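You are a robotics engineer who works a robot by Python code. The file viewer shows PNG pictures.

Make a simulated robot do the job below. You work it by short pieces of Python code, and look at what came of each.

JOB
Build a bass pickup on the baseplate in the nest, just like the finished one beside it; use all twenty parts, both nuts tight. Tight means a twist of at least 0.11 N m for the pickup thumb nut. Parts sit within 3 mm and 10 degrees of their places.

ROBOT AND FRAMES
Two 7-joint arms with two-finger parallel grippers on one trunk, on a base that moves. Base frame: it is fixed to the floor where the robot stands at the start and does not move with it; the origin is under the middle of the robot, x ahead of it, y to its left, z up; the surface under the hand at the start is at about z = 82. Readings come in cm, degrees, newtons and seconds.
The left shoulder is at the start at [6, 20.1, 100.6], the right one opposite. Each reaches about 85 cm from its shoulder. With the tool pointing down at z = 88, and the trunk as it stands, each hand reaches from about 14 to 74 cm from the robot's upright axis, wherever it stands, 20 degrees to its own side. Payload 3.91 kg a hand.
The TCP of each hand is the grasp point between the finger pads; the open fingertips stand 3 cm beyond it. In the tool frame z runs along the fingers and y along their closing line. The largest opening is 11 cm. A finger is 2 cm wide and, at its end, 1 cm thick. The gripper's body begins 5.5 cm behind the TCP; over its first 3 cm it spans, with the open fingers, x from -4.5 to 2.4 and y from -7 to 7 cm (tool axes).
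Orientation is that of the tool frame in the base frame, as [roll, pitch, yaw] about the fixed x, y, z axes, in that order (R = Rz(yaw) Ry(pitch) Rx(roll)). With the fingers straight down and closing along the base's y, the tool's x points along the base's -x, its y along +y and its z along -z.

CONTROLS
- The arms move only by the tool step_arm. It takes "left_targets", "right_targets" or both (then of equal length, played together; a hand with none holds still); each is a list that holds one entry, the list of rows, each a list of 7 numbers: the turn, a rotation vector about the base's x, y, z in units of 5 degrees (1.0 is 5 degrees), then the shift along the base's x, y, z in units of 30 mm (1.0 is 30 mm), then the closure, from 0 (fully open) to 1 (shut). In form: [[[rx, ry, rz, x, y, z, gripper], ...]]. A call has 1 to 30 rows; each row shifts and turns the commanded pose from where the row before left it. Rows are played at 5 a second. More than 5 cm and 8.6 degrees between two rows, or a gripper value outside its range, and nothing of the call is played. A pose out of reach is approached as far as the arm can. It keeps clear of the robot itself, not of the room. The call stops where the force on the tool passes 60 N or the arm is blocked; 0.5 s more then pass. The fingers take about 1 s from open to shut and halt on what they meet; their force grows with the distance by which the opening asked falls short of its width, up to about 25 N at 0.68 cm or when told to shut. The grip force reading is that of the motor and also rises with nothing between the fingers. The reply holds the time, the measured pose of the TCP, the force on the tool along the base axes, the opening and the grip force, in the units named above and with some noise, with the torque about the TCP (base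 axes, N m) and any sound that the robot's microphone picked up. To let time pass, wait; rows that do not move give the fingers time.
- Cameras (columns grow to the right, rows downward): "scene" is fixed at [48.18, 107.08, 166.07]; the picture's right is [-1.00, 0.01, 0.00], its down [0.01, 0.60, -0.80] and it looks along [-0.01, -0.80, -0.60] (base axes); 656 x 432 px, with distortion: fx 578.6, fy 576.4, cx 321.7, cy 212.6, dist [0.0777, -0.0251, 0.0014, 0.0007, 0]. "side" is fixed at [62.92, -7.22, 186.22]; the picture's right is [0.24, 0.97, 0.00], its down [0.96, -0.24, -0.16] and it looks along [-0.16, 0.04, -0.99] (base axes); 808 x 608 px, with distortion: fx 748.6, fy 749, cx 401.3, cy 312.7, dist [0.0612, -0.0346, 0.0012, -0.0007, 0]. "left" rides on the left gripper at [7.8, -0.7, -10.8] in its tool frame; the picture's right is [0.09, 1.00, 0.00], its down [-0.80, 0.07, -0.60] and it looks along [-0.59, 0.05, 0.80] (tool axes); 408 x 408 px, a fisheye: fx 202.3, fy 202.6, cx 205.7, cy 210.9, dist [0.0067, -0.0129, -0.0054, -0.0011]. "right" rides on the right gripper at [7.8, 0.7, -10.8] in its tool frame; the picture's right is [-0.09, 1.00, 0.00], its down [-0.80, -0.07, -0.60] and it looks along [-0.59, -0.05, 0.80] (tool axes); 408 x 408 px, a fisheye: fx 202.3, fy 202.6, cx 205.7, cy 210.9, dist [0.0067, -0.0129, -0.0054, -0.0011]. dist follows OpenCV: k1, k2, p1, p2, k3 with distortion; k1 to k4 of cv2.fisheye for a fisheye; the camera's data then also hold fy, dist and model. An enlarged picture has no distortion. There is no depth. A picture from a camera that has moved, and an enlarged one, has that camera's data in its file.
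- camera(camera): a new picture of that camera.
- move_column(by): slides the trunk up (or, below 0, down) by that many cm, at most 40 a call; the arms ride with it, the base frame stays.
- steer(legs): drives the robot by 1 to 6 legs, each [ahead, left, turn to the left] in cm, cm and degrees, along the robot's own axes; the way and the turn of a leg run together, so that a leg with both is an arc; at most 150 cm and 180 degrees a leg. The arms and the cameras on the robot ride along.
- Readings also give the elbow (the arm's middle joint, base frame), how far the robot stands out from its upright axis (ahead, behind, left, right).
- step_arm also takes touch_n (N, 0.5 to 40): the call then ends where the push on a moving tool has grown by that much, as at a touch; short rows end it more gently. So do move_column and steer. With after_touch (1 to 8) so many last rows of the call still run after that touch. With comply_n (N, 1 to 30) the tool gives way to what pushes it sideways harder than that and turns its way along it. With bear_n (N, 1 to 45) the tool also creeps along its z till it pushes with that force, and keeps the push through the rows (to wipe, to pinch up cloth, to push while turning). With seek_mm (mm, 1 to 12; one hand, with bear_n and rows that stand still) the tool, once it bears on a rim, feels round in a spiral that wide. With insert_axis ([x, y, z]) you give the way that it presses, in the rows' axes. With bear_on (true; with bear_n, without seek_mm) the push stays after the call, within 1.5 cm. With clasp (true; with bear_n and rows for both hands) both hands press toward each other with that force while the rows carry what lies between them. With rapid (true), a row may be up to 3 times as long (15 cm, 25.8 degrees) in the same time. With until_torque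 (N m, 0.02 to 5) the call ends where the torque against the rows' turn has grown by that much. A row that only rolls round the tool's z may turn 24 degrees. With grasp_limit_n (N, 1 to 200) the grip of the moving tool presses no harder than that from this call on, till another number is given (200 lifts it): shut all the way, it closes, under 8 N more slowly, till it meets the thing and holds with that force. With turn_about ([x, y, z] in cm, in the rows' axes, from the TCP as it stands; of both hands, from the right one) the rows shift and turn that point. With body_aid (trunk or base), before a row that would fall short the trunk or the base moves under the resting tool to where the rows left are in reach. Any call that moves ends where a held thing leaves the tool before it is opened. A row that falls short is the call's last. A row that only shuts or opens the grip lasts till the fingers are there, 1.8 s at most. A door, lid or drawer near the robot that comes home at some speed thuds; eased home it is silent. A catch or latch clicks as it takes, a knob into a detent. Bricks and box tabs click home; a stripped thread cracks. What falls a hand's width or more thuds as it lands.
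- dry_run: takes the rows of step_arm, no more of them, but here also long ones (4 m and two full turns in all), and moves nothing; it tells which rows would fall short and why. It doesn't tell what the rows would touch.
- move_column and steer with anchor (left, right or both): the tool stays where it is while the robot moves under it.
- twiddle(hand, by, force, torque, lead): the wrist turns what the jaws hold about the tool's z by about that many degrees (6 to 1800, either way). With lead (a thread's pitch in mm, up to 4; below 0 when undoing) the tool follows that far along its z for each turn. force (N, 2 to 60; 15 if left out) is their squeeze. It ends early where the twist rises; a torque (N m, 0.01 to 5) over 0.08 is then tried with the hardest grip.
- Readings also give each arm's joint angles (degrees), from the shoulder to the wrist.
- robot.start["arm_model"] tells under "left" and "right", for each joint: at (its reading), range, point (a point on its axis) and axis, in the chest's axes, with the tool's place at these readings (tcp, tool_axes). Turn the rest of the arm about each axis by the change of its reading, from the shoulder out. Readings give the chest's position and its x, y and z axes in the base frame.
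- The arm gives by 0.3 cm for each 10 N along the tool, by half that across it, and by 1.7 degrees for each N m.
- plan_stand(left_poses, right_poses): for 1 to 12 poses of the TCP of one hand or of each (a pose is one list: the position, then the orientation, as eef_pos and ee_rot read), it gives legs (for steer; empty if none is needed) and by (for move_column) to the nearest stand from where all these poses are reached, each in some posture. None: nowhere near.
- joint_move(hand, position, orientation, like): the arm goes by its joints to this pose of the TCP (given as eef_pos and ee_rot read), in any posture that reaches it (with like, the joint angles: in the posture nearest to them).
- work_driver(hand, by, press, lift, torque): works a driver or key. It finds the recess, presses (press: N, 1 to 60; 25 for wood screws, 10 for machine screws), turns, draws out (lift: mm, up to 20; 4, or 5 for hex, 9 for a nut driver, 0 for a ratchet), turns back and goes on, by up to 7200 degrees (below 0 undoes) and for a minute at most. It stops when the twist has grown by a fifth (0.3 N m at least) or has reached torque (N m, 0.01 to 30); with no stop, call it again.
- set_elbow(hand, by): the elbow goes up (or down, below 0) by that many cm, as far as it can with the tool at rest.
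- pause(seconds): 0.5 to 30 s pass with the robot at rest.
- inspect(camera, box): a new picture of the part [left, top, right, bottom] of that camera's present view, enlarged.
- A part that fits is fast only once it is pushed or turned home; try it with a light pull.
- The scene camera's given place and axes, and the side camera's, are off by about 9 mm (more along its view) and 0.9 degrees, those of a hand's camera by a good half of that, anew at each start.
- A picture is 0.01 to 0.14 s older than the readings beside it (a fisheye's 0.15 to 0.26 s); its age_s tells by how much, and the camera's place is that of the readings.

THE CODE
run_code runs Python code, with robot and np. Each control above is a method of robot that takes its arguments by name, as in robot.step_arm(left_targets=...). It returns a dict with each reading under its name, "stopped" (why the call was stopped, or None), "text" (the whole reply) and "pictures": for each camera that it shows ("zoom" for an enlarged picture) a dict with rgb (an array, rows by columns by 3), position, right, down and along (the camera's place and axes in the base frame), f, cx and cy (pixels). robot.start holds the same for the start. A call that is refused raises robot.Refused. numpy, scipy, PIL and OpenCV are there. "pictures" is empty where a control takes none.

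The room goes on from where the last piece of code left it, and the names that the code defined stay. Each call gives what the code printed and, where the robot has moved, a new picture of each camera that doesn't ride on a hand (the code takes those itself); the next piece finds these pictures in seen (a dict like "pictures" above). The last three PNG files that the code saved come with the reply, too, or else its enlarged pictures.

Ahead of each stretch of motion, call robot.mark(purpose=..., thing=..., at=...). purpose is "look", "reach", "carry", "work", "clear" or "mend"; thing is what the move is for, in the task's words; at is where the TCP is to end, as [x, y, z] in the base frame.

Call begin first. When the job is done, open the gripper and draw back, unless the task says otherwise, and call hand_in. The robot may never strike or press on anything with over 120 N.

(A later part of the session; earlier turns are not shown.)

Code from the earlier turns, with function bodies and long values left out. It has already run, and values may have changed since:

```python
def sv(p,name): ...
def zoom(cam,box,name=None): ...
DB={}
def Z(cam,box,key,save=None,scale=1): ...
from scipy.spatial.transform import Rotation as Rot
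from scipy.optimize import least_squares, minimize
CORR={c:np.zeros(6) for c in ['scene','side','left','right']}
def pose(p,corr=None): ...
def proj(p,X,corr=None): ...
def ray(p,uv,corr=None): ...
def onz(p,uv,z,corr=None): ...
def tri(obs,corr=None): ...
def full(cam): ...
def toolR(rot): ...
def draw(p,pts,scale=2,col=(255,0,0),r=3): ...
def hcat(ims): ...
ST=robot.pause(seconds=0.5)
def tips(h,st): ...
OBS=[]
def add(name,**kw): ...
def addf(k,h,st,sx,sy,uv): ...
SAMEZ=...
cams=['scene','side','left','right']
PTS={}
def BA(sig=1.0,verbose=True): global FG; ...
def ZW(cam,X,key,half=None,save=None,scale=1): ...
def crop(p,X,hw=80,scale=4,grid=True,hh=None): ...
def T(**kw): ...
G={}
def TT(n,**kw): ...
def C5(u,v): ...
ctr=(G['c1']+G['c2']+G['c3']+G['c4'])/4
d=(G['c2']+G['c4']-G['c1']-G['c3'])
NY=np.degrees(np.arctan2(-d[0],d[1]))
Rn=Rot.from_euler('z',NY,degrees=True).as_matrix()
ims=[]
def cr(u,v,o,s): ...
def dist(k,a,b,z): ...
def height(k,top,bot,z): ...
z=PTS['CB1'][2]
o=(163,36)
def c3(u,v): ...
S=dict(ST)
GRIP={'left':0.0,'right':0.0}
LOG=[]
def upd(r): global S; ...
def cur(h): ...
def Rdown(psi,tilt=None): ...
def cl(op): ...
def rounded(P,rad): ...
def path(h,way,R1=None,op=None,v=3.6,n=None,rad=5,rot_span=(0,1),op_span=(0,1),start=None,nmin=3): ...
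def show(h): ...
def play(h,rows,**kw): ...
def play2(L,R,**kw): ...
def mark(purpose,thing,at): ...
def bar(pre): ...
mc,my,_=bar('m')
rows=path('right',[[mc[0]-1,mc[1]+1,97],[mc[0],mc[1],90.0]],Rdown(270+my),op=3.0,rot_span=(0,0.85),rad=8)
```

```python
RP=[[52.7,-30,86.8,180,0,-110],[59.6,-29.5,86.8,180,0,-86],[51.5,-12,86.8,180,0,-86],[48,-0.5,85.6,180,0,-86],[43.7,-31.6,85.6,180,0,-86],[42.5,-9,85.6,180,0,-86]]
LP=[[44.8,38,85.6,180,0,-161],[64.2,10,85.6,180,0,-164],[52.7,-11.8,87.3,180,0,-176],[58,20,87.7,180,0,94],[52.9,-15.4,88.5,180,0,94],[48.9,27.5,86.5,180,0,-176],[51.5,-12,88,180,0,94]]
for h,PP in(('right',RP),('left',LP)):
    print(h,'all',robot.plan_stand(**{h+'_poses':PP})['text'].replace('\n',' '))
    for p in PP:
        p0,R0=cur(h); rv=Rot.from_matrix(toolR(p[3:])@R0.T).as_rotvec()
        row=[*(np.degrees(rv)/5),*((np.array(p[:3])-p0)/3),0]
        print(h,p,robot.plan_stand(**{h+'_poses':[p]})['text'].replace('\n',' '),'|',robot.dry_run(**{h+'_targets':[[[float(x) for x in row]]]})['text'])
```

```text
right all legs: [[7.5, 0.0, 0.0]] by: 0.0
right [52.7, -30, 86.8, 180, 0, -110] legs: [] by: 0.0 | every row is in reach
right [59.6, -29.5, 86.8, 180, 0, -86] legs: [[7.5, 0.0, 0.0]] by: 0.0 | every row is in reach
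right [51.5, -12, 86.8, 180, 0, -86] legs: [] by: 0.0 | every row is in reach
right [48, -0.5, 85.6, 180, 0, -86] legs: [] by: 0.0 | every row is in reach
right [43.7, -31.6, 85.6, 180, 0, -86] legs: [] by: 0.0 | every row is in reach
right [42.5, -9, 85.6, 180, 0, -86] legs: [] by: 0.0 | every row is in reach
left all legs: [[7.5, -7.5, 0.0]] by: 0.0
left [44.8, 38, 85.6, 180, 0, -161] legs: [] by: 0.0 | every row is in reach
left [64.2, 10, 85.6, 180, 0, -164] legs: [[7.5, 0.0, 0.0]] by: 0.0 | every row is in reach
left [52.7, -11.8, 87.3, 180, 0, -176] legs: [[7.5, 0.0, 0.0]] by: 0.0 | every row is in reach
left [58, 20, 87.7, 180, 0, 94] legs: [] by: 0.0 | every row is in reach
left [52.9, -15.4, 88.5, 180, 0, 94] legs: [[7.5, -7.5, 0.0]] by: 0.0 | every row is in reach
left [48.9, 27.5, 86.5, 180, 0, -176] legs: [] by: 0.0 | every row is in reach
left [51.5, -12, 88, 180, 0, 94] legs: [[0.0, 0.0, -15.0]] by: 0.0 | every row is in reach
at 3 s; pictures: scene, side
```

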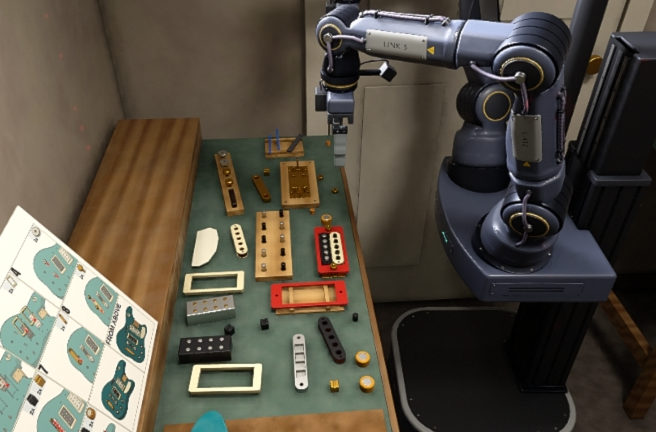

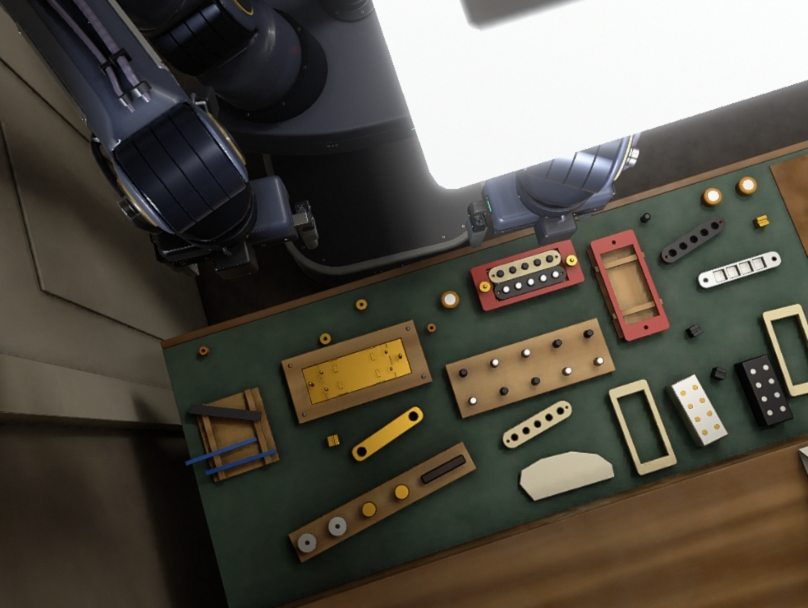

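```python
mark('reach','magnet',[mc[0],mc[1],86.9])
rows=path('right',[[mc[0]-1,mc[1]+1,97],[mc[0],mc[1],90.0]],Rdown(270+my),op=3.0,rot_span=(0,0.85),rad=8)
r=play('right',rows); print(r['text'])
f=full('right'); print(f['position'],f['right'],f['along'])
p,R=cur('right'); print('cam in tool',(f['position']-p)@R, (np.array([32.88,-17.45,126.62])-np.array(ST['right_eef_pos']))@toolR(ST['right_ee_rot']))
draw(f,[G[k] for k in G]+list(PTS.values())+tips('right',S),2.5).save('a.png')
```

```text
right t 7.0 pos [52.41, -30.12, 90.01] rot [179.9, 0.2, -110.0] F [-0.1, -0.3, 0.2] Tq [0.0, 0.0, 0.0] open 3.02 gf 0.0 | stopped: None  []
time: 7.0
left_eef_pos: [43.13, 10.83, 109.93]
left_ee_rot: [-179.9, -0.1, 180.0]
left_contact_force: [-0.9, 0.5, 0.4]
left_ft_torque: [-0.01, 0.03, 0.01]
left_opening: 11.02
left_grip_force: 0.0
left_joint angles: [-25.1, 19.3, 2.5, 84.0, -18.6, 86.5, 30.3]
left_elbow: [16.07, 26.84, 132.35]
right_eef_pos: [52.41, -30.12, 90.01]
right_ee_rot: [179.9, 0.2, -110.0]
right_contact_force: [-0.1, -0.3, 0.2]
right_ft_torque: [0.0, 0.0, 0.0]
right_opening: 3.02
right_grip_force: 0.0
right_joint angles: [14.9, 35.3, 11.5, 83.7, -29.9, 63.1, -61.4]
right_elbow: [24.82, -34.3, 124.86]
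right joints allow a turn about the tool's z of: [290.0, -120.0]
trunk travel left (down, up): [-45.0, 14.0]
robot x, y, heading: [0.06, -0.29, -0.2]
stands out: [58.6, 28.7, 33.9, 41.2]
chest position: [0.22, -0.09, 100.56]
chest axes: [[1.0, 0.0, -0.0019], [0.0, 1.0, 0.0004], [0.0019, -0.0004, 1.0]]
[ 49.08 -37.25 100.89] [-0.9053  0.4247  0.0041] [ 0.2501  0.541  -0.803 ]
cam in tool [  7.80090942   0.70960857 -10.90607482] [  7.94992495   0.62615857 -10.77614118]
at 7 s; pictures: scene, side, a.png
```

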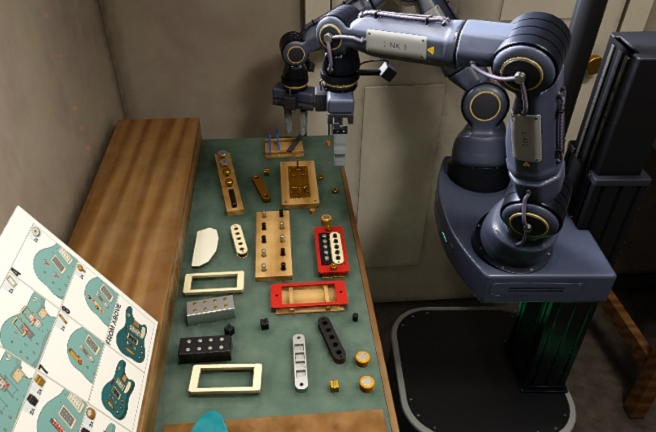

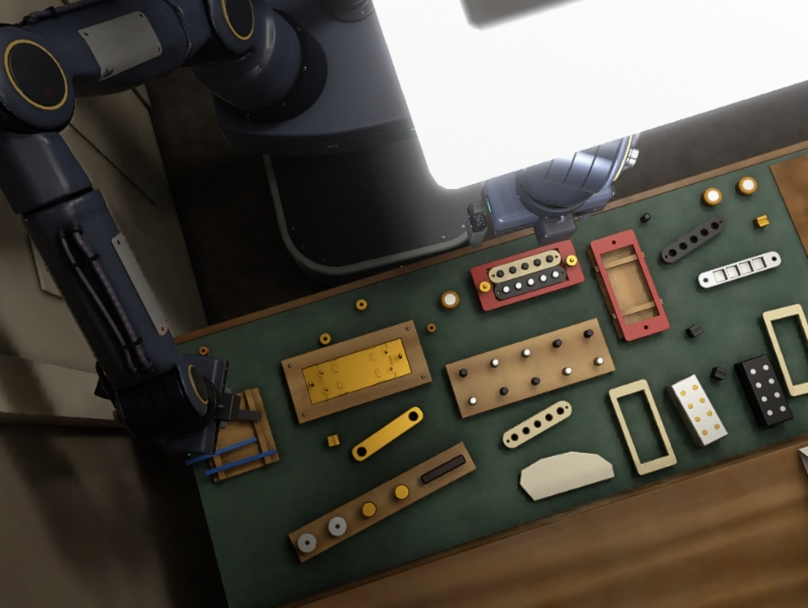

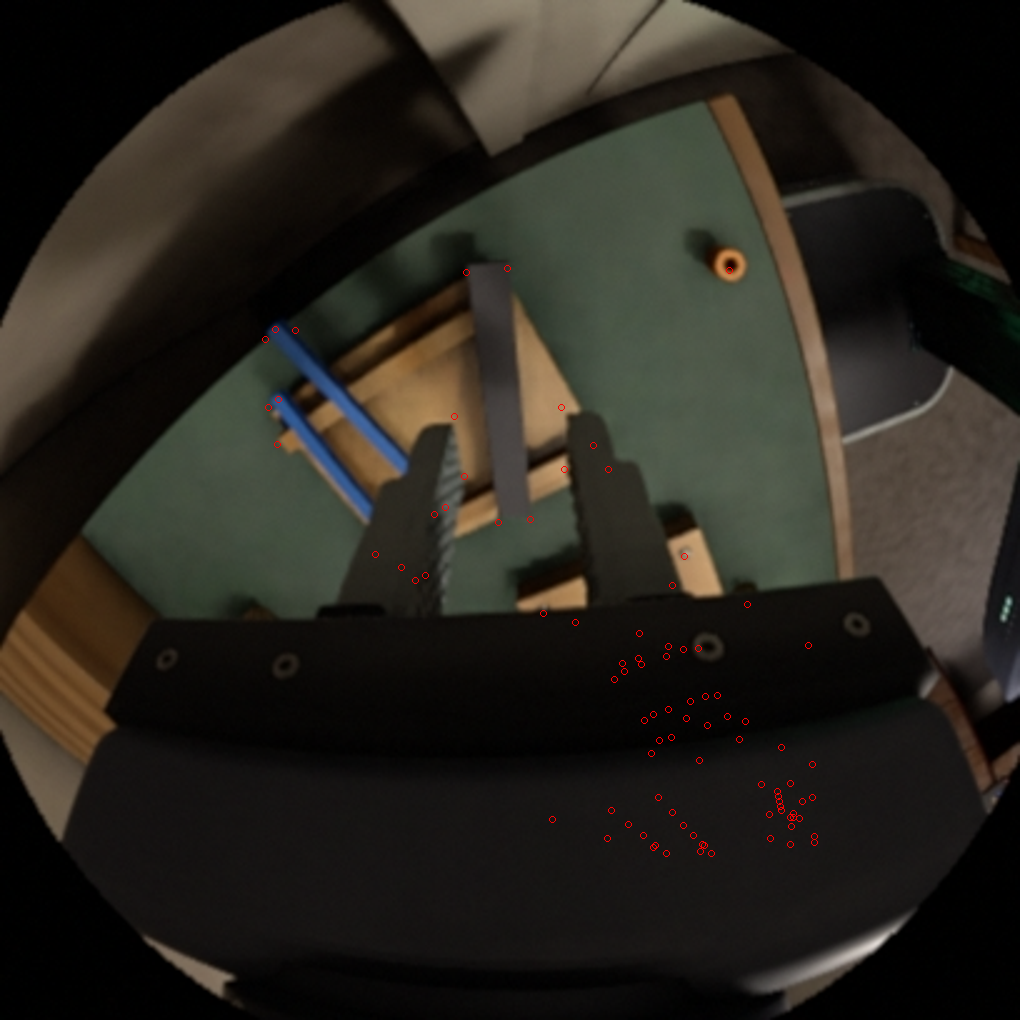

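```python
a=Z('right',[95,90,215,210],'R1_a');b=Z('right',[165,150,255,240],'R1_b');c=Z('right',[255,80,325,150],'R1_c');d=Z('right',[240,190,310,260],'R1_d')
hcat([draw(a,[G[k] for k in G]),draw(b,[G[k] for k in G])]).save('a.png')
hcat([draw(c,[PTS['V1']]),draw(d,[PTS['S1']])]).save('b.png')
ZW('scene',[52.5,-30,87],'C1'); crop(DB['C1'],[52.5,-30,87],130,4).save('c.png')
```

```text
crop origin 197 86 scale 4
at 7 s; pictures: a.png, b.png, c.png
```

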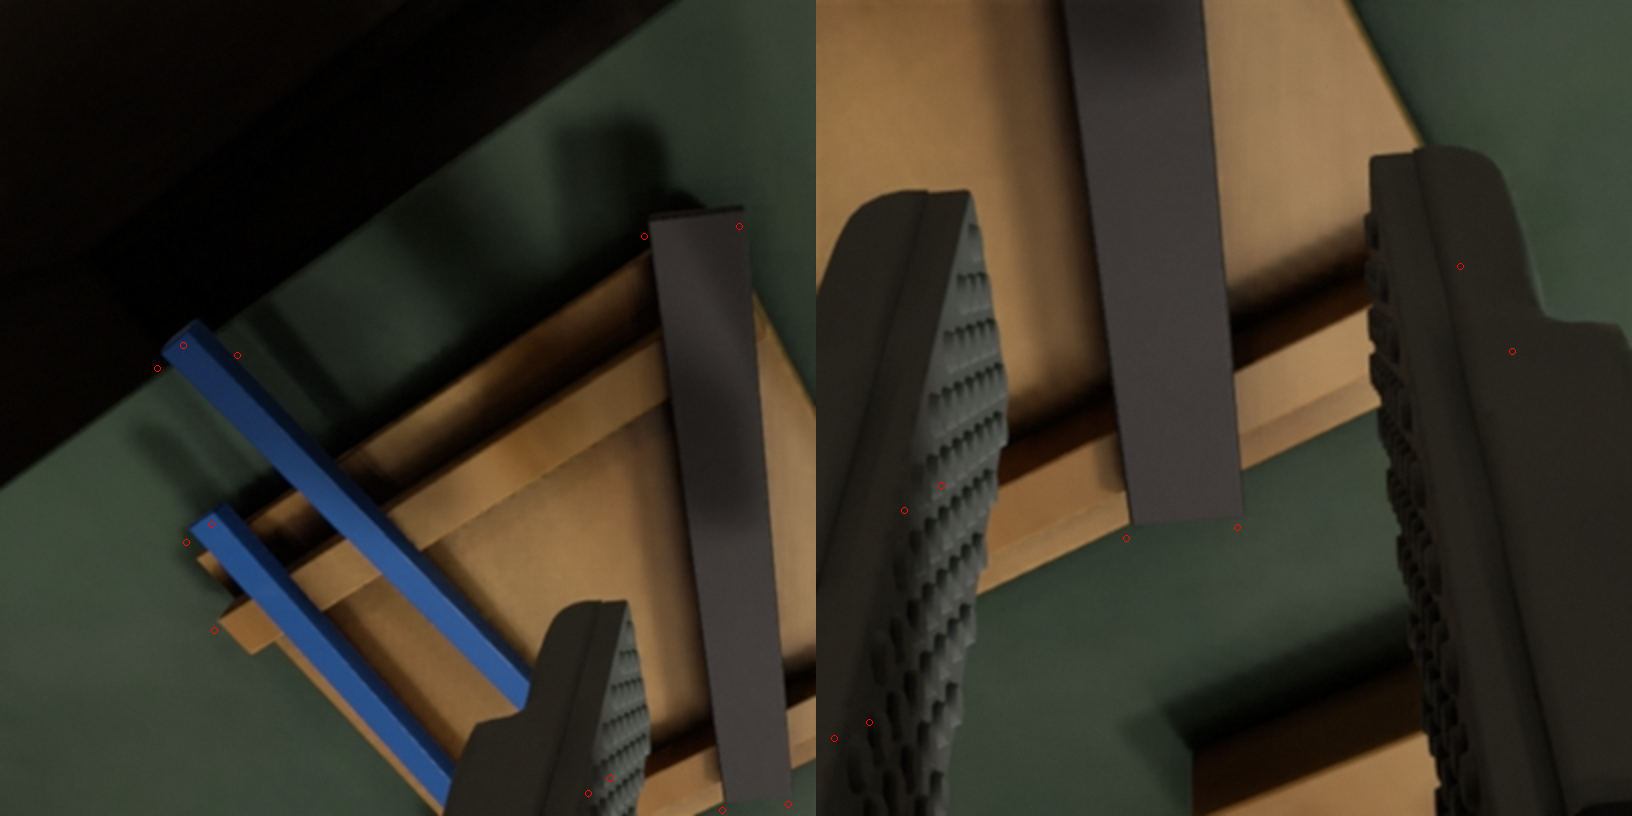

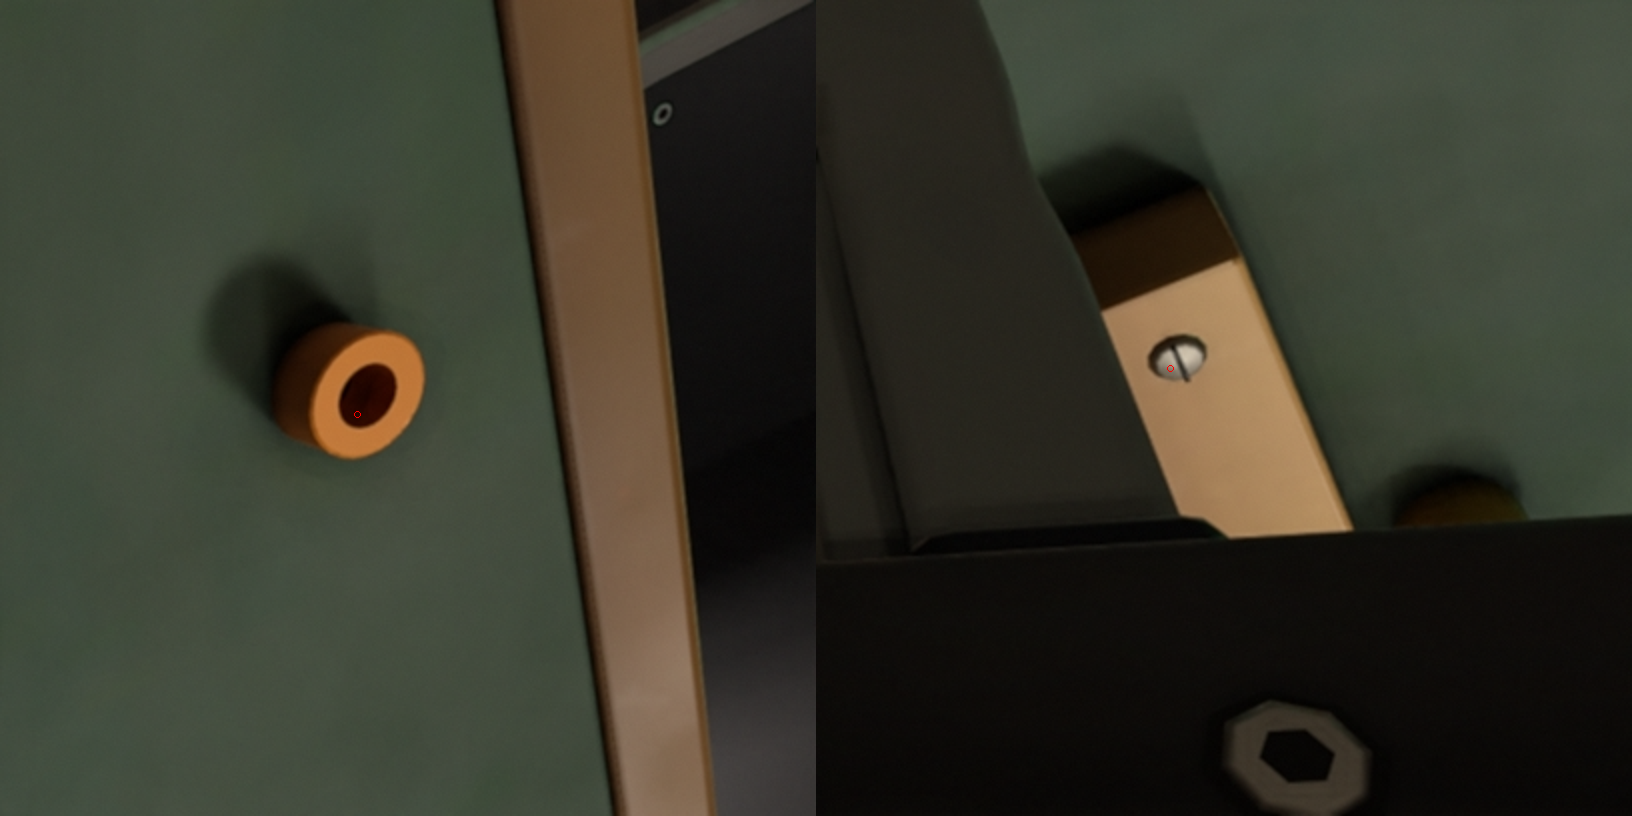

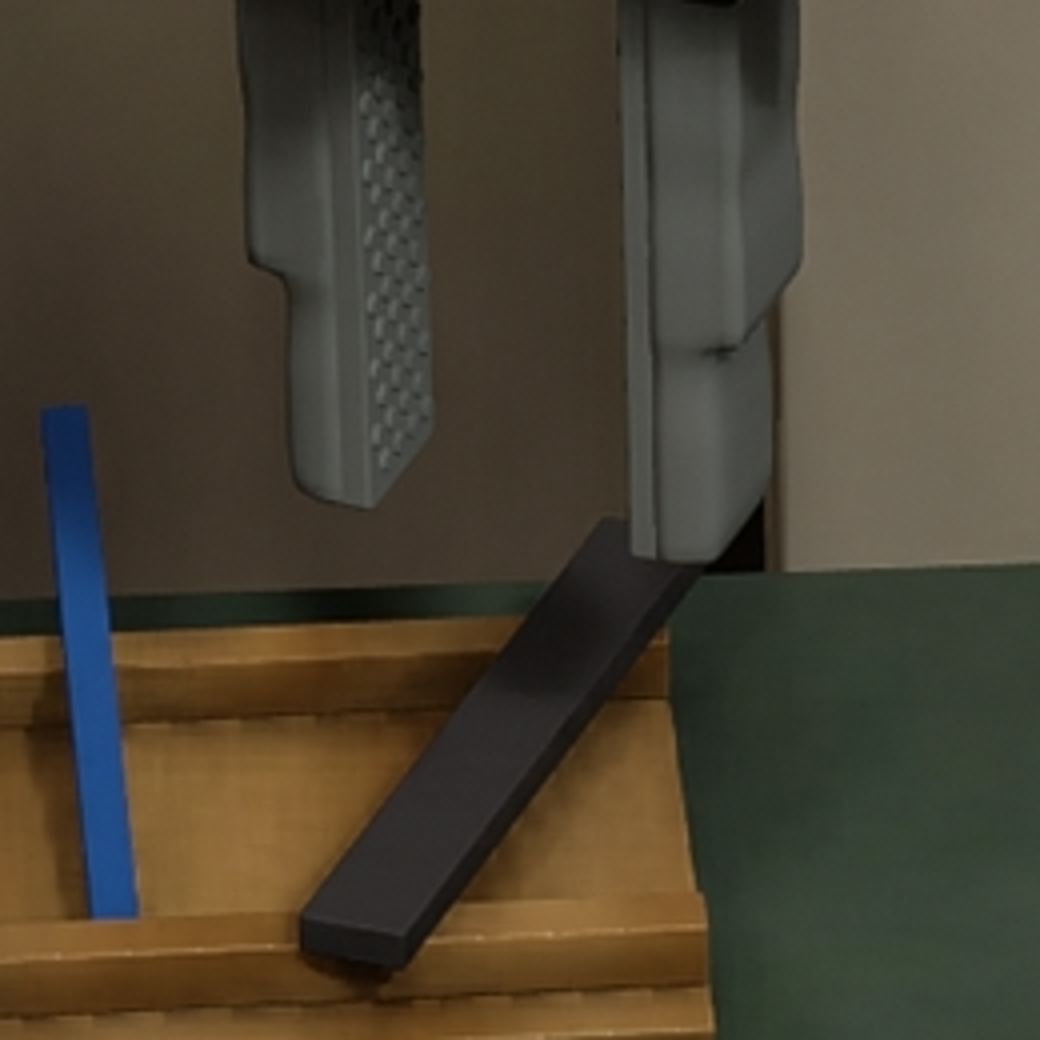

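```python
def mount(h):
    t=np.array([7.845,0.703 if h=='right' else -0.703,-10.766]); a=-t/np.linalg.norm(t)
    r=np.cross([0,0,1.],t); r/=np.linalg.norm(r); d=np.cross(a,r); return np.stack([r,d,a],1),t
def toolcam(p):
    Rm,tm=mount(p['cam']); R0,t0=pose(p,{p['cam']:np.zeros(6)}); R=R0@Rm.T; return t0-R@tm,R
def eul(R): return Rot.from_matrix(R).as_euler('xyz',degrees=True)
for k in['R0_nest','R1_a','L0_nest']:
    t,R=toolcam(DB[k]); print(k,t.round(2),eul(R).round(2))
FOBS=[]
def addf(k,hk,op,sx,sy,uv,s=2): FOBS.append((k,toolcam(DB[hk]),op,sx,sy,(np.array(uv,float)+0.5)/s-0.5))
for k,op,sx,sy,uv in [('R0_fA',10.99,1,-1,(375,218)),('R0_fA',10.99,-1,-1,(459,447)),('R0_fB',10.99,1,1,(285,222)),('R0_fB',10.99,-1,1,(247,455)),('L0_fA',11.02,1,-1,(507,268)),('L0_fA',11.02,-1,-1,(540,485)),('L0_fB',11.02,1,1,(320,214)),('L0_fB',11.02,-1,1,(246,425)),('R1_b',3.02,1,-1,(154,189)),('R1_b',3.02,1,1,(553,155))]: addf(k,k,op,sx,sy,uv)
for sx,sy,uv in[(-1,-1,(373,510)),(1,-1,(435,430)),(-1,1,(632,557))]: addf('C1','R1_a',3.02,sx,sy,cr(*uv,(197,86),4),1)
def adds(name,**kw):
    for k,(u,v,s) in kw.items(): OBS.append((name,k,np.array([(u+0.5)/s-0.5,(v+0.5)/s-0.5])))
adds('m1',S_bars=(226,162,1.5),C_bars=(897,306,2),R0_bars=(220,345,3),R1_a=(745,212,2))
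adds('m2',S_bars=(212,246,1.5),C_bars=(846,297,2),R0_bars=(217,428,3),R1_a=(649,221,2))
adds('m3',S_bars=(856,235,1.5),C_bars=(744,510,2),R0_bars=(925,508,3),R1_a=(793,796,2),R1_b=(428,516,2))
adds('m4',S_bars=(845,319,1.5),C_bars=(693,501,2),R0_bars=(910,591,3),R1_a=(726,803,2),R1_b=(316,526,2))
adds('a1',S_bars=(176,680,1.5),C_bars=(585,241,2),R0_bars=(224,847,3),R1_a=(188,330,2))
adds('a2',S_bars=(187,714,1.5),C_bars=(562,242,2),R0_bars=(240,876,3),R1_a=(161,353,2))
adds('b1',S_bars=(357,769,1.5),C_bars=(502,311,2),R0_bars=(415,915,3),R1_a=(214,512,2))
adds('b2',S_bars=(366,803,1.5),C_bars=(479,312,2),R0_bars=(427,947,3),R1_a=(189,530,2))
adds('b3',S_bars=(979,572,1.5),C_bars=(507,529,2),R0_bars=(1037,833,3))
adds('b4',S_bars=(988,606,1.5),C_bars=(483,530,2),R0_bars=(1046,864,3))
adds('a3',S_bars=(808,461,1.5),R0_bars=(864,686,3))
adds('a4',S_bars=(819,494,1.5),R0_bars=(874,720,3))
adds('rail3',S_bars=(488,849,1.5),R0_bars=(548,978,3),C_bars=(430,365,2),R1_a=(218,621,2))
adds('V1',R1_c=(367,395,2)); adds('S1',R1_d=(362,358,2))
adds('stA',S_base=(236,677,1.8),R0_base=(128,811,3),C_base=C5(607,0))
adds('stB',S_base=(1207,367,1.8),R0_base=(1098,671,3),C_base=C5(684,848))
adds('pn1',S_base=(352,552,1.8),R0_base=(238,665,3),C_base=C5(761,238))
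adds('pn2',S_base=(407,735,1.8),R0_base=(259,831,3),C_base=C5(479,249))
adds('pn3',S_base=(1053,331,1.8),R0_base=(942,561,3),C_base=C5(824,862))
adds('pn4',S_base=(1110,512,1.8),R0_base=(940,732,3),C_base=C5(527,874))
adds('c1',S_base=(152,526,1.8),R0_base=(42,564,3),C_base=C5(901,213))
adds('c2',S_base=(1209,196,1.8),R0_base=(1110,399,3),C_base=C5(1002,1173))
adds('c3',S_base=(261,898,1.8),R0_base=(97,895,3),C_base=C5(320,238))
adds('c4',S_base=(1326,561,1.8),R0_base=(1098,751,3),C_base=C5(383,1197))
SAMEZ+= [['m1','m2','m3','m4','b1','b2','b3','b4'],['c1','c2','c3','c4'],['pn1','pn2','pn3','pn4'],['stA','stB']]
from scipy.sparse import lil_matrix
def BA(sig=0.6,verbose=True,showp=()):
    global FG
    names=sorted({o[0] for o in OBS})
    X0=np.array([tri([(DB[k],uv) for n,k,uv in OBS if n==nm])[0] for nm in names])
    idx={n:i for i,n in enumerate(names)}
    byk={}
    for n,k,uv in OBS: byk.setdefault(k,[]).append((idx[n],uv))
    byk={k:(np.array([a for a,b in v]),np.array([b for a,b in v])) for k,v in byk.items()}
    def res(x,parts=False):
        co={c:x[6*i:6*i+6] for i,c in enumerate(cams)};fg=x[24:27];X=x[27:].reshape(-1,3)
        r1=[((proj(DB[k],X[ii],co)-uv)/sig).ravel() for k,(ii,uv) in byk.items()]
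        r2=[(proj(DB[k],t+R@np.array([sx*fg[0],sy*(op/2+fg[2]),fg[1]]),co)-uv)/1.0 for k,(t,R),op,sx,sy,uv in FOBS]
        r3=[]
        for c in cams:
            s=1.0 if c in('scene','side') else 0.6
            r3+=[co[c][:3]/np.radians(0.6*s),co[c][3:]/(np.array([.55,.55,1.0])*s)]
        r3.append((fg-np.array([1.0,3.0,0.05]))/np.array([0.05,0.1,0.1]))
        for g in SAMEZ:
            z=np.array([X[idx[n],2] for n in g if n in idx]); r3.append((z-z.mean())/0.02)
        if parts: return r1,r2,r3
        return np.concatenate(r1+r2+r3)
    x0=np.concatenate([CORR[c] for c in cams]+[[1,3,0],X0.ravel()])
    s=least_squares(res,x0,loss='soft_l1',f_scale=2.0,x_scale='jac',max_nfev=25)
    x=s.x
    for i,c in enumerate(cams): CORR[c]=x[6*i:6*i+6].copy()
    FG=x[24:27]
    for n,X in zip(names,x[27:].reshape(-1,3)): PTS[n]=X.copy()
    sd=np.sqrt(np.diag(np.linalg.inv(s.jac.T@s.jac)))
    if verbose:
        r1,r2,r3=res(x,True)
        print({k:round(float(np.sqrt((r**2).mean())*sig),2) for k,r in zip(byk,r1)});print('fing',np.round(np.array(r2),1).tolist(),FG.round(3))
        for i,c in enumerate(cams): print(c,np.degrees(CORR[c][:3]).round(2),CORR[c][3:].round(2),'sd',np.degrees(sd[6*i:6*i+3]).round(2),sd[6*i+3:6*i+6].round(2))
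        for i,n in enumerate(names):
            if n in showp: print(n,PTS[n].round(2),sd[27+3*i:30+3*i].round(2))
BA(showp=['m1','m4','c1','c4','P0','P4','V1','S1','S2','S3'])
print(np.linalg.norm(PTS['P0']-PTS['P4']),np.linalg.norm(PTS['S1']-PTS['S2']),np.linalg.norm(PTS['S1']-PTS['S3']))
```

```text
R0_nest [ 40.75 -18.15 115.87] [1.7998e+02 1.3000e-01 1.7999e+02]
R1_a [ 52.42 -30.03  90.18] [ 179.8     0.41 -110.01]
L0_nest [ 43.26  10.93 109.76] [-1.8000e+02  1.3000e-01  1.7997e+02]
{'S_nest': 0.23, 'C_nest': 0.28, 'R0_nest': 0.51, 'L0_nest': 0.29, 'S_rack': 0.41, 'R0_rack': 0.49, 'S_poles': 0.3, 'C_poles': 0.33, 'C_model': 0.28, 'L0_poles': 0.41, 'S_bob': 0.3, 'C_bob': 0.2, 'L0_ring': 0.41, 'S_ring': 0.3, 'C_ring': 0.19, 'R0_model': 0.39, 'S_model': 0.23, 'L0_model': 0.25, 'S_bars': 0.29, 'C_bars': 0.38, 'R0_bars': 0.43, 'R1_a': 0.34, 'R1_b': 0.26, 'R1_c': 0.38, 'R1_d': 0.26, 'S_base': 0.27, 'R0_base': 0.41, 'C_base': 0.33}
fing [[-0.7, 0.5], [-0.8, 1.2], [0.0, -0.9], [1.2, -1.3], [1.5, -0.5], [1.3, -0.0], [-1.3, -0.4], [0.6, 0.9], [0.8, 0.5], [0.3, 0.5], [-2.3, 0.3], [-2.1, 0.5], [-1.9, 0.1]] [0.97  2.98  0.061]
scene [-0.53  0.37 -0.11] [0.03 0.83 0.4 ] sd [0.04 0.06 0.08] [0.14 0.14 0.15]
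side [ 0.71 -0.66 -0.22] [-0.1   0.09  0.59] sd [0.13 0.09 0.05] [0.15 0.24 0.11]
left [ 0.57 -0.43 -0.28] [0.39 0.45 0.43] sd [0.08 0.05 0.05] [0.02 0.06 0.08]
right [-0.29 -0.37  0.01] [0.12 0.4  1.42] sd [0.03 0.03 0.05] [0.01 0.06 0.08]
P0 [55.25  2.04 85.11] [0.03 0.02 0.1 ]
P4 [54.12 19.95 85.12] [0.04 0.03 0.1 ]
S1 [ 48.57 -20.59  83.66] [0.01 0.02 0.1 ]
S2 [47.48 -3.7  83.65] [0.03 0.02 0.1 ]
S3 [ 55.51 -20.14  83.64] [0.02 0.02 0.1 ]
V1 [ 43.65 -31.67  83.39] [0.02 0.02 0.1 ]
c1 [ 49.48 -19.1   83.54] [0.02 0.02 0.1 ]
c4 [53.49 -4.75 83.54] [0.02 0.02 0.1 ]
m1 [ 50.46 -34.49  84.1 ] [0.01 0.02 0.1 ]
m4 [ 54.94 -26.    84.08] [0.01 0.01 0.1 ]
17.944252826391015 16.924382393065013 6.958734102771602
at 7 s; pictures: none, as the robot has not moved
```

```python
def mount(h):
    t=np.array([7.845,0.703 if h=='right' else -0.703,-10.766]); a=-t/np.linalg.norm(t)
    r=np.cross([0,0,1.],t); r/=np.linalg.norm(r); d=np.cross(a,r); return np.stack([r,d,a],1),t
def tcp(h):
    t,R=toolcam(full(h)); return t,R
def cst(h):
    """camera-based position (at the fingertips' level), reading-based axes"""
    t,R=tcp(h); Rr=toolR(S[h+'_ee_rot']); tip=t+R@np.array([0,0,FG[1]])
    return tip-Rr@np.array([0,0,3.0]),Rr
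def bar(pre):
    q=[PTS[pre+str(i)] for i in(1,2,3,4)]; c=np.mean(q,0); d=(q[2]+q[3]-q[0]-q[1])/2
    return c,np.degrees(np.arctan2(-d[0],d[1])),np.degrees(np.arcsin(d[2]/np.linalg.norm(d)))
for b in 'mab': print(b,bar(b))
mc,my,_=bar('m')
st=cst('right'); print(st[0])
tg=np.array([mc[0],mc[1],mc[2]-0.5+0.08+3.0])
mark('reach','magnet',tg)
rows=path('right',[tg+[0,0,1.2],tg],Rdown(270+my),start=st,n=5,rad=1.5,rot_span=(0,0.6))
play('right',rows)
print('target',tg,'cam-based',cst('right')[0])
ZW('scene',tg-[0,0,3],'C2'); crop(DB['C2'],tg-[0,0,3],110,4).save('a.png')
```

```text
m (array([ 52.69669492, -30.24879372,  84.08321419]), np.float64(-20.29162827398865), np.float64(-0.12891119009036342))
a (array([ 57.53588343, -31.7686326 ,  84.02141822]), np.float64(5.873369338817192), np.float64(-8.524181468535895))
b (array([ 59.57716022, -29.57146017,  84.07677104]), np.float64(3.6145859475391737), np.float64(-0.09724681223554445))
[ 52.41542452 -30.02130853  90.19834408]
right t 8.3 pos [52.64, -30.39, 86.49] rot [-179.8, -0.2, -110.6] F [-0.4, 0.6, 0.3] Tq [-0.02, 0.01, 0.06] open 3.02 gf 0.0 | stopped: None  []
target [ 52.69669492 -30.24879372  86.66321419] cam-based [ 52.74465929 -30.33363778  86.63771943]
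crop origin 217 110 scale 4
at 8 s; pictures: scene, side, a.png
```

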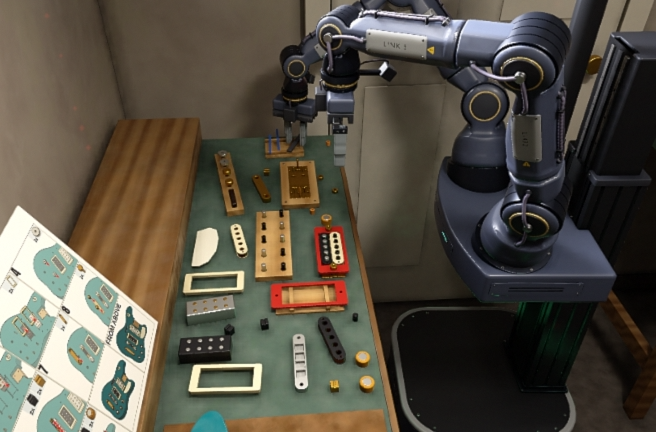

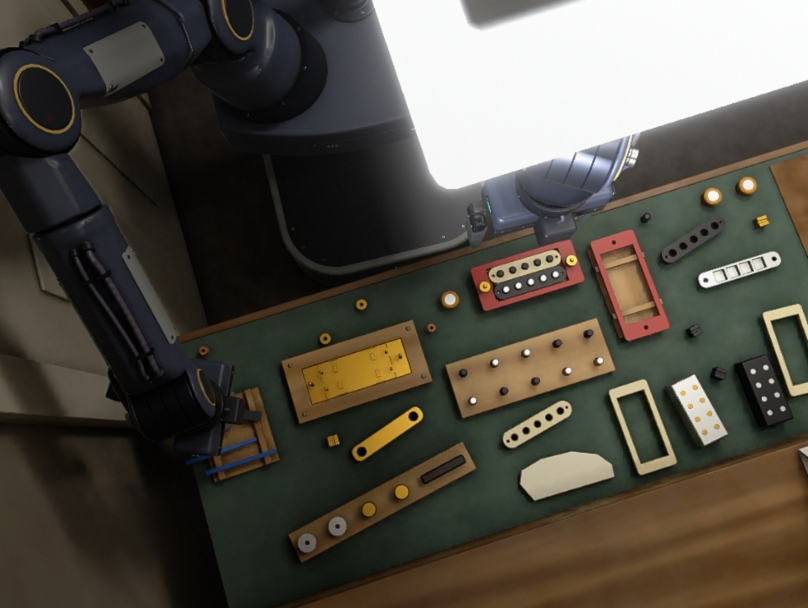

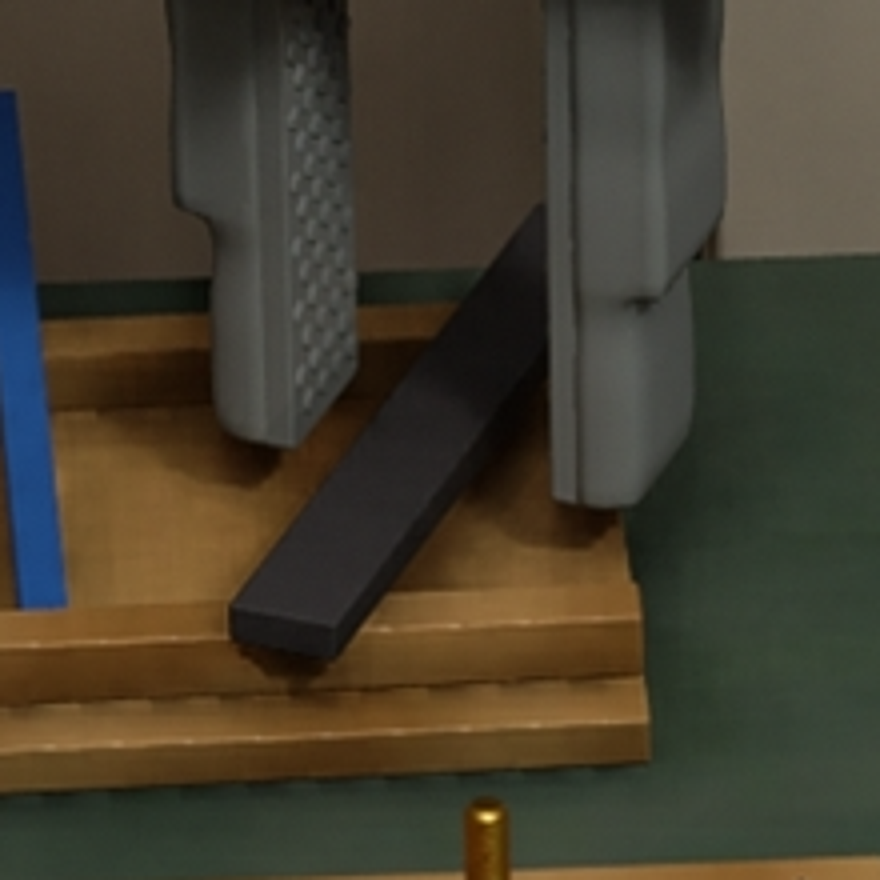

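```python
CMDR={'left':toolR([180,0,180]),'right':Rot.from_euler('xyz',[180.1,-0.2,-110.55],degrees=True).as_matrix()}
_play=play
def play(h,rows,**kw):
    r=_play(h,rows,**kw)
    if not r['stopped']:
        for w in rows: CMDR[h]=Rot.from_rotvec(np.radians(np.array(w[:3])*5)).as_matrix()@CMDR[h]
    return r
def grip(h,op,**kw): return play(h,[[0,0,0,0,0,0,cl(op)]],**kw)
grip('right',0,grasp_limit_n=15)
a=Z('right',[160,110,260,210],'R2_a');b=Z('right',[170,160,250,240],'R2_b')
hcat([draw(a,[PTS['m%d'%i] for i in(1,2,3,4)]),draw(b,[PTS['m%d'%i] for i in(1,2,3,4)])]).save('a.png')
t,R=tcp('right');print(t,eul(R))
```

```text
right t 9.5 pos [52.66, -30.41, 86.52] rot [-180.0, -0.3, -110.5] F [-0.11, -0.15, -0.18] Tq [0.01, 0.0, -0.03] open 1.22 gf 13.4 | stopped: None  []
[ 52.79561849 -30.28222903  86.66414399] [-1.79892510e+02  1.37125457e-01 -1.10353846e+02]
at 10 s; pictures: scene, side, a.png
```

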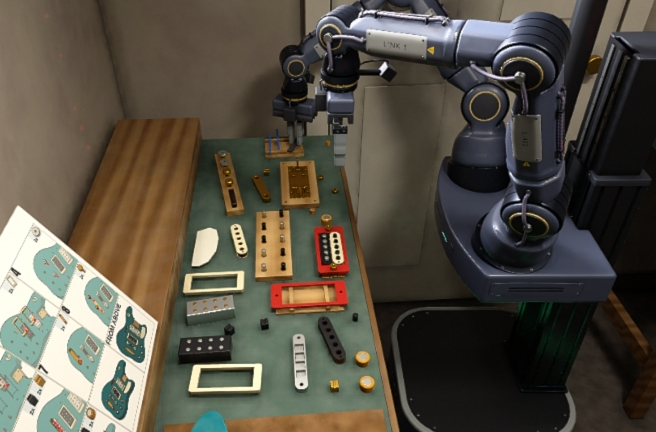

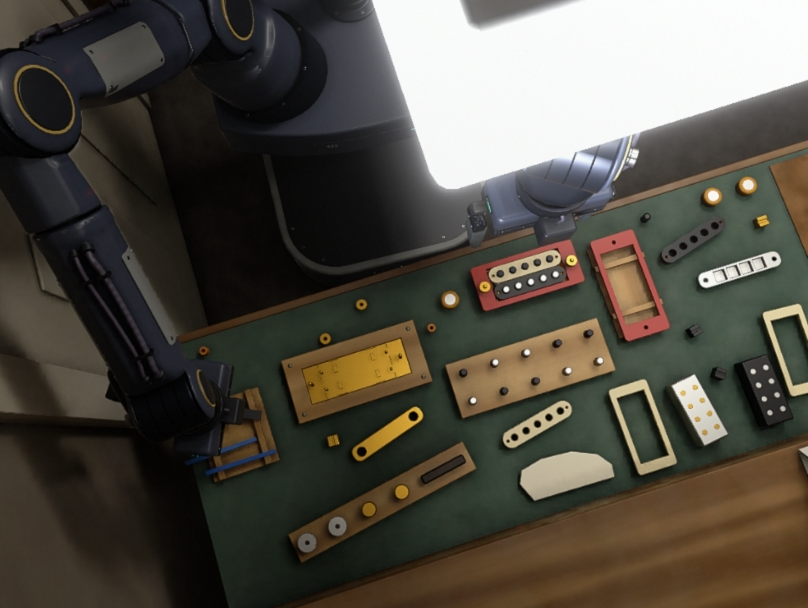

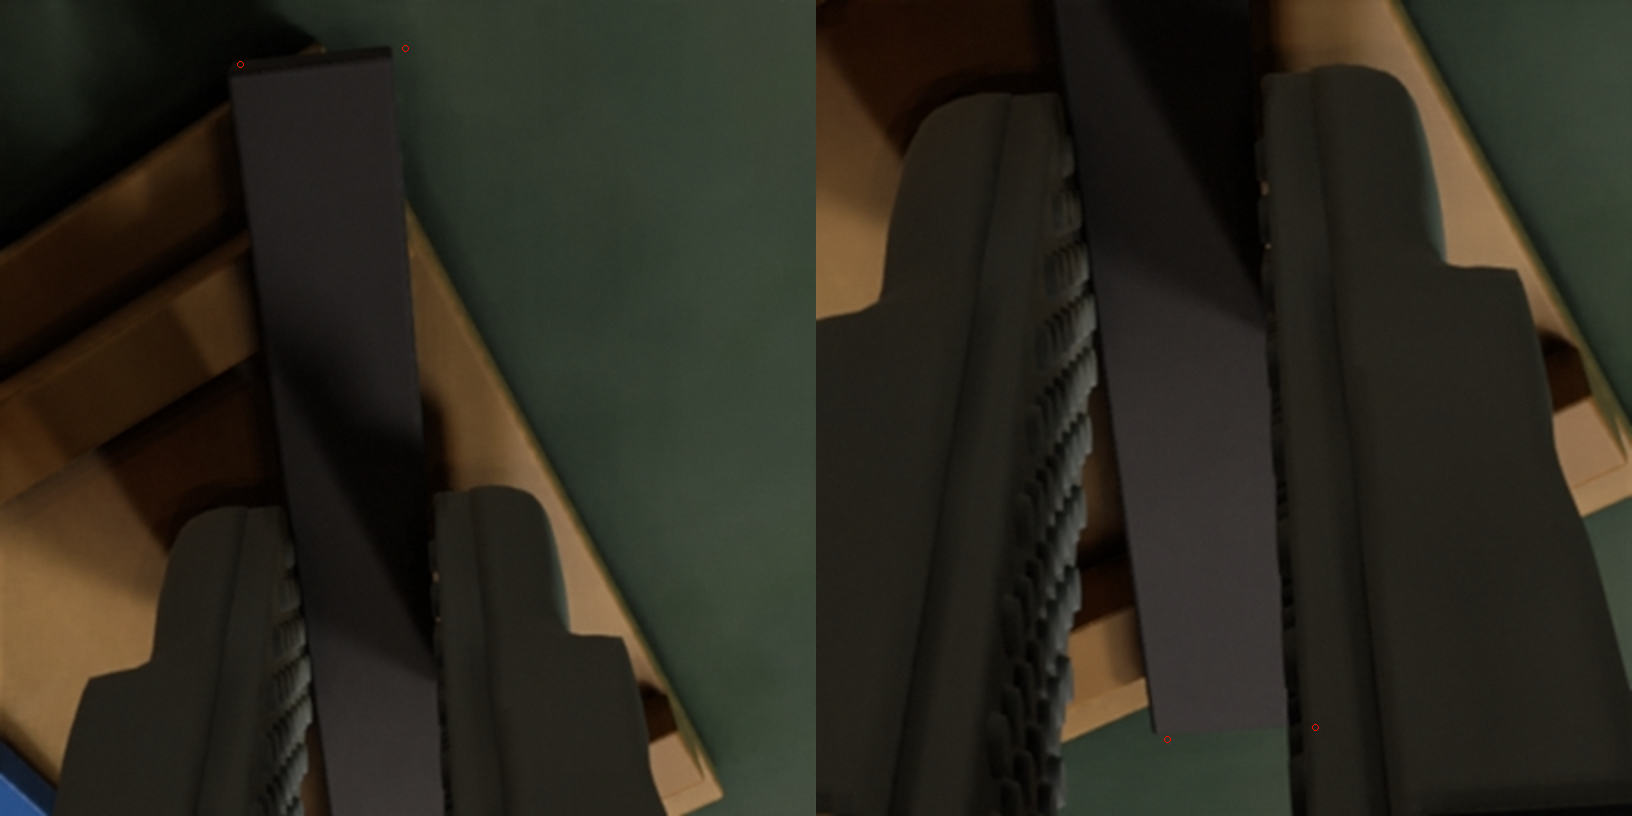

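```python
def nestframe():
    M={'c1':(-2.46,-7.02),'c2':(-2.46,7.02),'c3':(2.46,-7.02),'c4':(2.46,7.02),'pn1':(-1.19,-4.585),'pn2':(1.19,-4.585),'pn3':(-1.19,4.585),'pn4':(1.19,4.585),'stA':(0,-6.26),'stB':(0,6.26),'S1':(-3.48,-8.46),'S2':(-3.48,8.46),'S3':(3.48,-8.46),'S4':(3.48,8.46)}
    A=np.array(list(M.values()));B=np.array([PTS[k][:2] for k in M]);c=B.mean(0);B=B-c
    yaw=np.degrees(np.arctan2((A[:,0]*B[:,1]-A[:,1]*B[:,0]).sum(),(A*B).sum()))
    return np.r_[c,np.mean([PTS[k][2] for k in('c1','c2','c3','c4')])],yaw
NC,NY=nestframe(); Rn=Rot.from_euler('z',NY,degrees=True).as_matrix(); print(NC,NY)
def N(u,v,w): return NC+Rn@np.array([u,v,w],float)
def toN(X): return (np.array(X)-NC)@Rn
for k in ['c1','c2','c3','c4','pn1','pn2','pn3','pn4','stA','stB','S1','S2','S3','S4']: print(k,toN(PTS[k]).round(2),end='; ')
def fitrigid(model,obs,x0,free=(1,1,1,1,1,1),prior=None):
    """model: name->local xyz; obs: (name,key,uv); x=[x,y,z,rx,ry,rz(deg)]"""
    x0=np.array(x0,float);fr=np.array(free,bool)
    def P(x,n): return x[:3]+toolR(x[3:])@np.array(model[n],float)
    def res(y):
        x=x0.copy();x[fr]=y
        r=[proj(DB[k],P(x,n))-uv for n,k,uv in obs]
        if prior is not None: r.append((x-x0)/np.array(prior)*0.5)
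        return np.concatenate(r)
    s=least_squares(res,x0[fr]);x=x0.copy();x[fr]=s.x
    return x,np.sqrt((s.fun[:2*len(obs)]**2).mean())
def px(u,v,s=2): return np.array([(u+0.5)/s-0.5,(v+0.5)/s-0.5])
MAG={'1':(-.625,-4.74,.25),'2':(.625,-4.74,.25),'3':(-.625,4.74,.25),'4':(.625,4.74,.25)}
x,e=fitrigid(MAG,[('1','R2_a',px(393,58)),('2','R2_a',px(231,74)),('4','R2_b',px(339,734))],[*mc[:2],mc[2]-.25,0,0,my],(1,1,1,0,0,1)); print('\nmagnet',x.round(3),e)
t,R=toolcam(DB['R2_a']); print('in tool',((x[:3]-t)@R).round(3))
def go(h,way,R1=None,op=None,kw={},**k):
    p,_=cst(h); rows=path(h,way,R1,op,start=(p,CMDR[h]),**k); return play(h,rows,**kw)
st=cst('right')[0]; hv=N(0,0,1.6+0.08+3.0)
mark('carry','magnet',N(0,0,3.08))
go('right',[st+[0,0,5.2],[hv[0],hv[1],st[2]+5.2],hv],Rdown(270+NY),rad=3,rot_span=(0.15,0.8),v=3.0)
print(hv,cst('right')[0])
a=Z('right',[140,80,280,220],'R3_a');b=Z('right',[170,160,250,240],'R3_b')
NP=[PTS[k] for k in ['c1','c2','c3','c4','pn1','pn2','pn3','pn4','stA','stB','S1','S2','S3','S4']]
hcat([draw(a,NP),draw(b,NP)]).save('a.png')
ZW('scene',N(0,0,1),'C3'); crop(DB['C3'],N(0,0,1),130,4).save('b.png')
```

```text
[ 51.48981234 -11.92245603  83.53887023] 3.6944055126398205
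c1 [-2.47 -7.03  0.  ]; c2 [-2.44  7.03 -0.01]; c3 [ 2.46 -7.03 -0.  ]; c4 [2.46 7.03 0.01]; pn1 [-1.2  -4.59  1.39]; pn2 [ 1.19 -4.58  1.39]; pn3 [-1.2   4.59  1.39]; pn4 [1.19 4.59 1.38]; stA [ 0.01 -6.27  2.75]; stB [-0.01  6.27  2.76]; S1 [-3.47 -8.46  0.12]; S2 [-3.48  8.46  0.11]; S3 [ 3.48 -8.46  0.1 ]; S4 [3.48 8.44 0.11]; 
magnet [ 52.819 -30.223  83.703   0.      0.    -20.371] 0.09609291284610005
in tool [-0.056  0.004  2.961]
right t 12.5 pos [51.48, -11.97, 87.93] rot [179.9, 0.3, -86.0] F [-0.2, 0.2, -0.8] Tq [-0.06, -0.02, 0.0] open 1.23 gf 14.6 | stopped: None  []
[ 51.48981234 -11.92245603  88.21887023] [ 51.46851466 -11.843344    88.11448293]
crop origin 198 89 scale 4
at 13 s; pictures: scene, side, a.png, b.png
```

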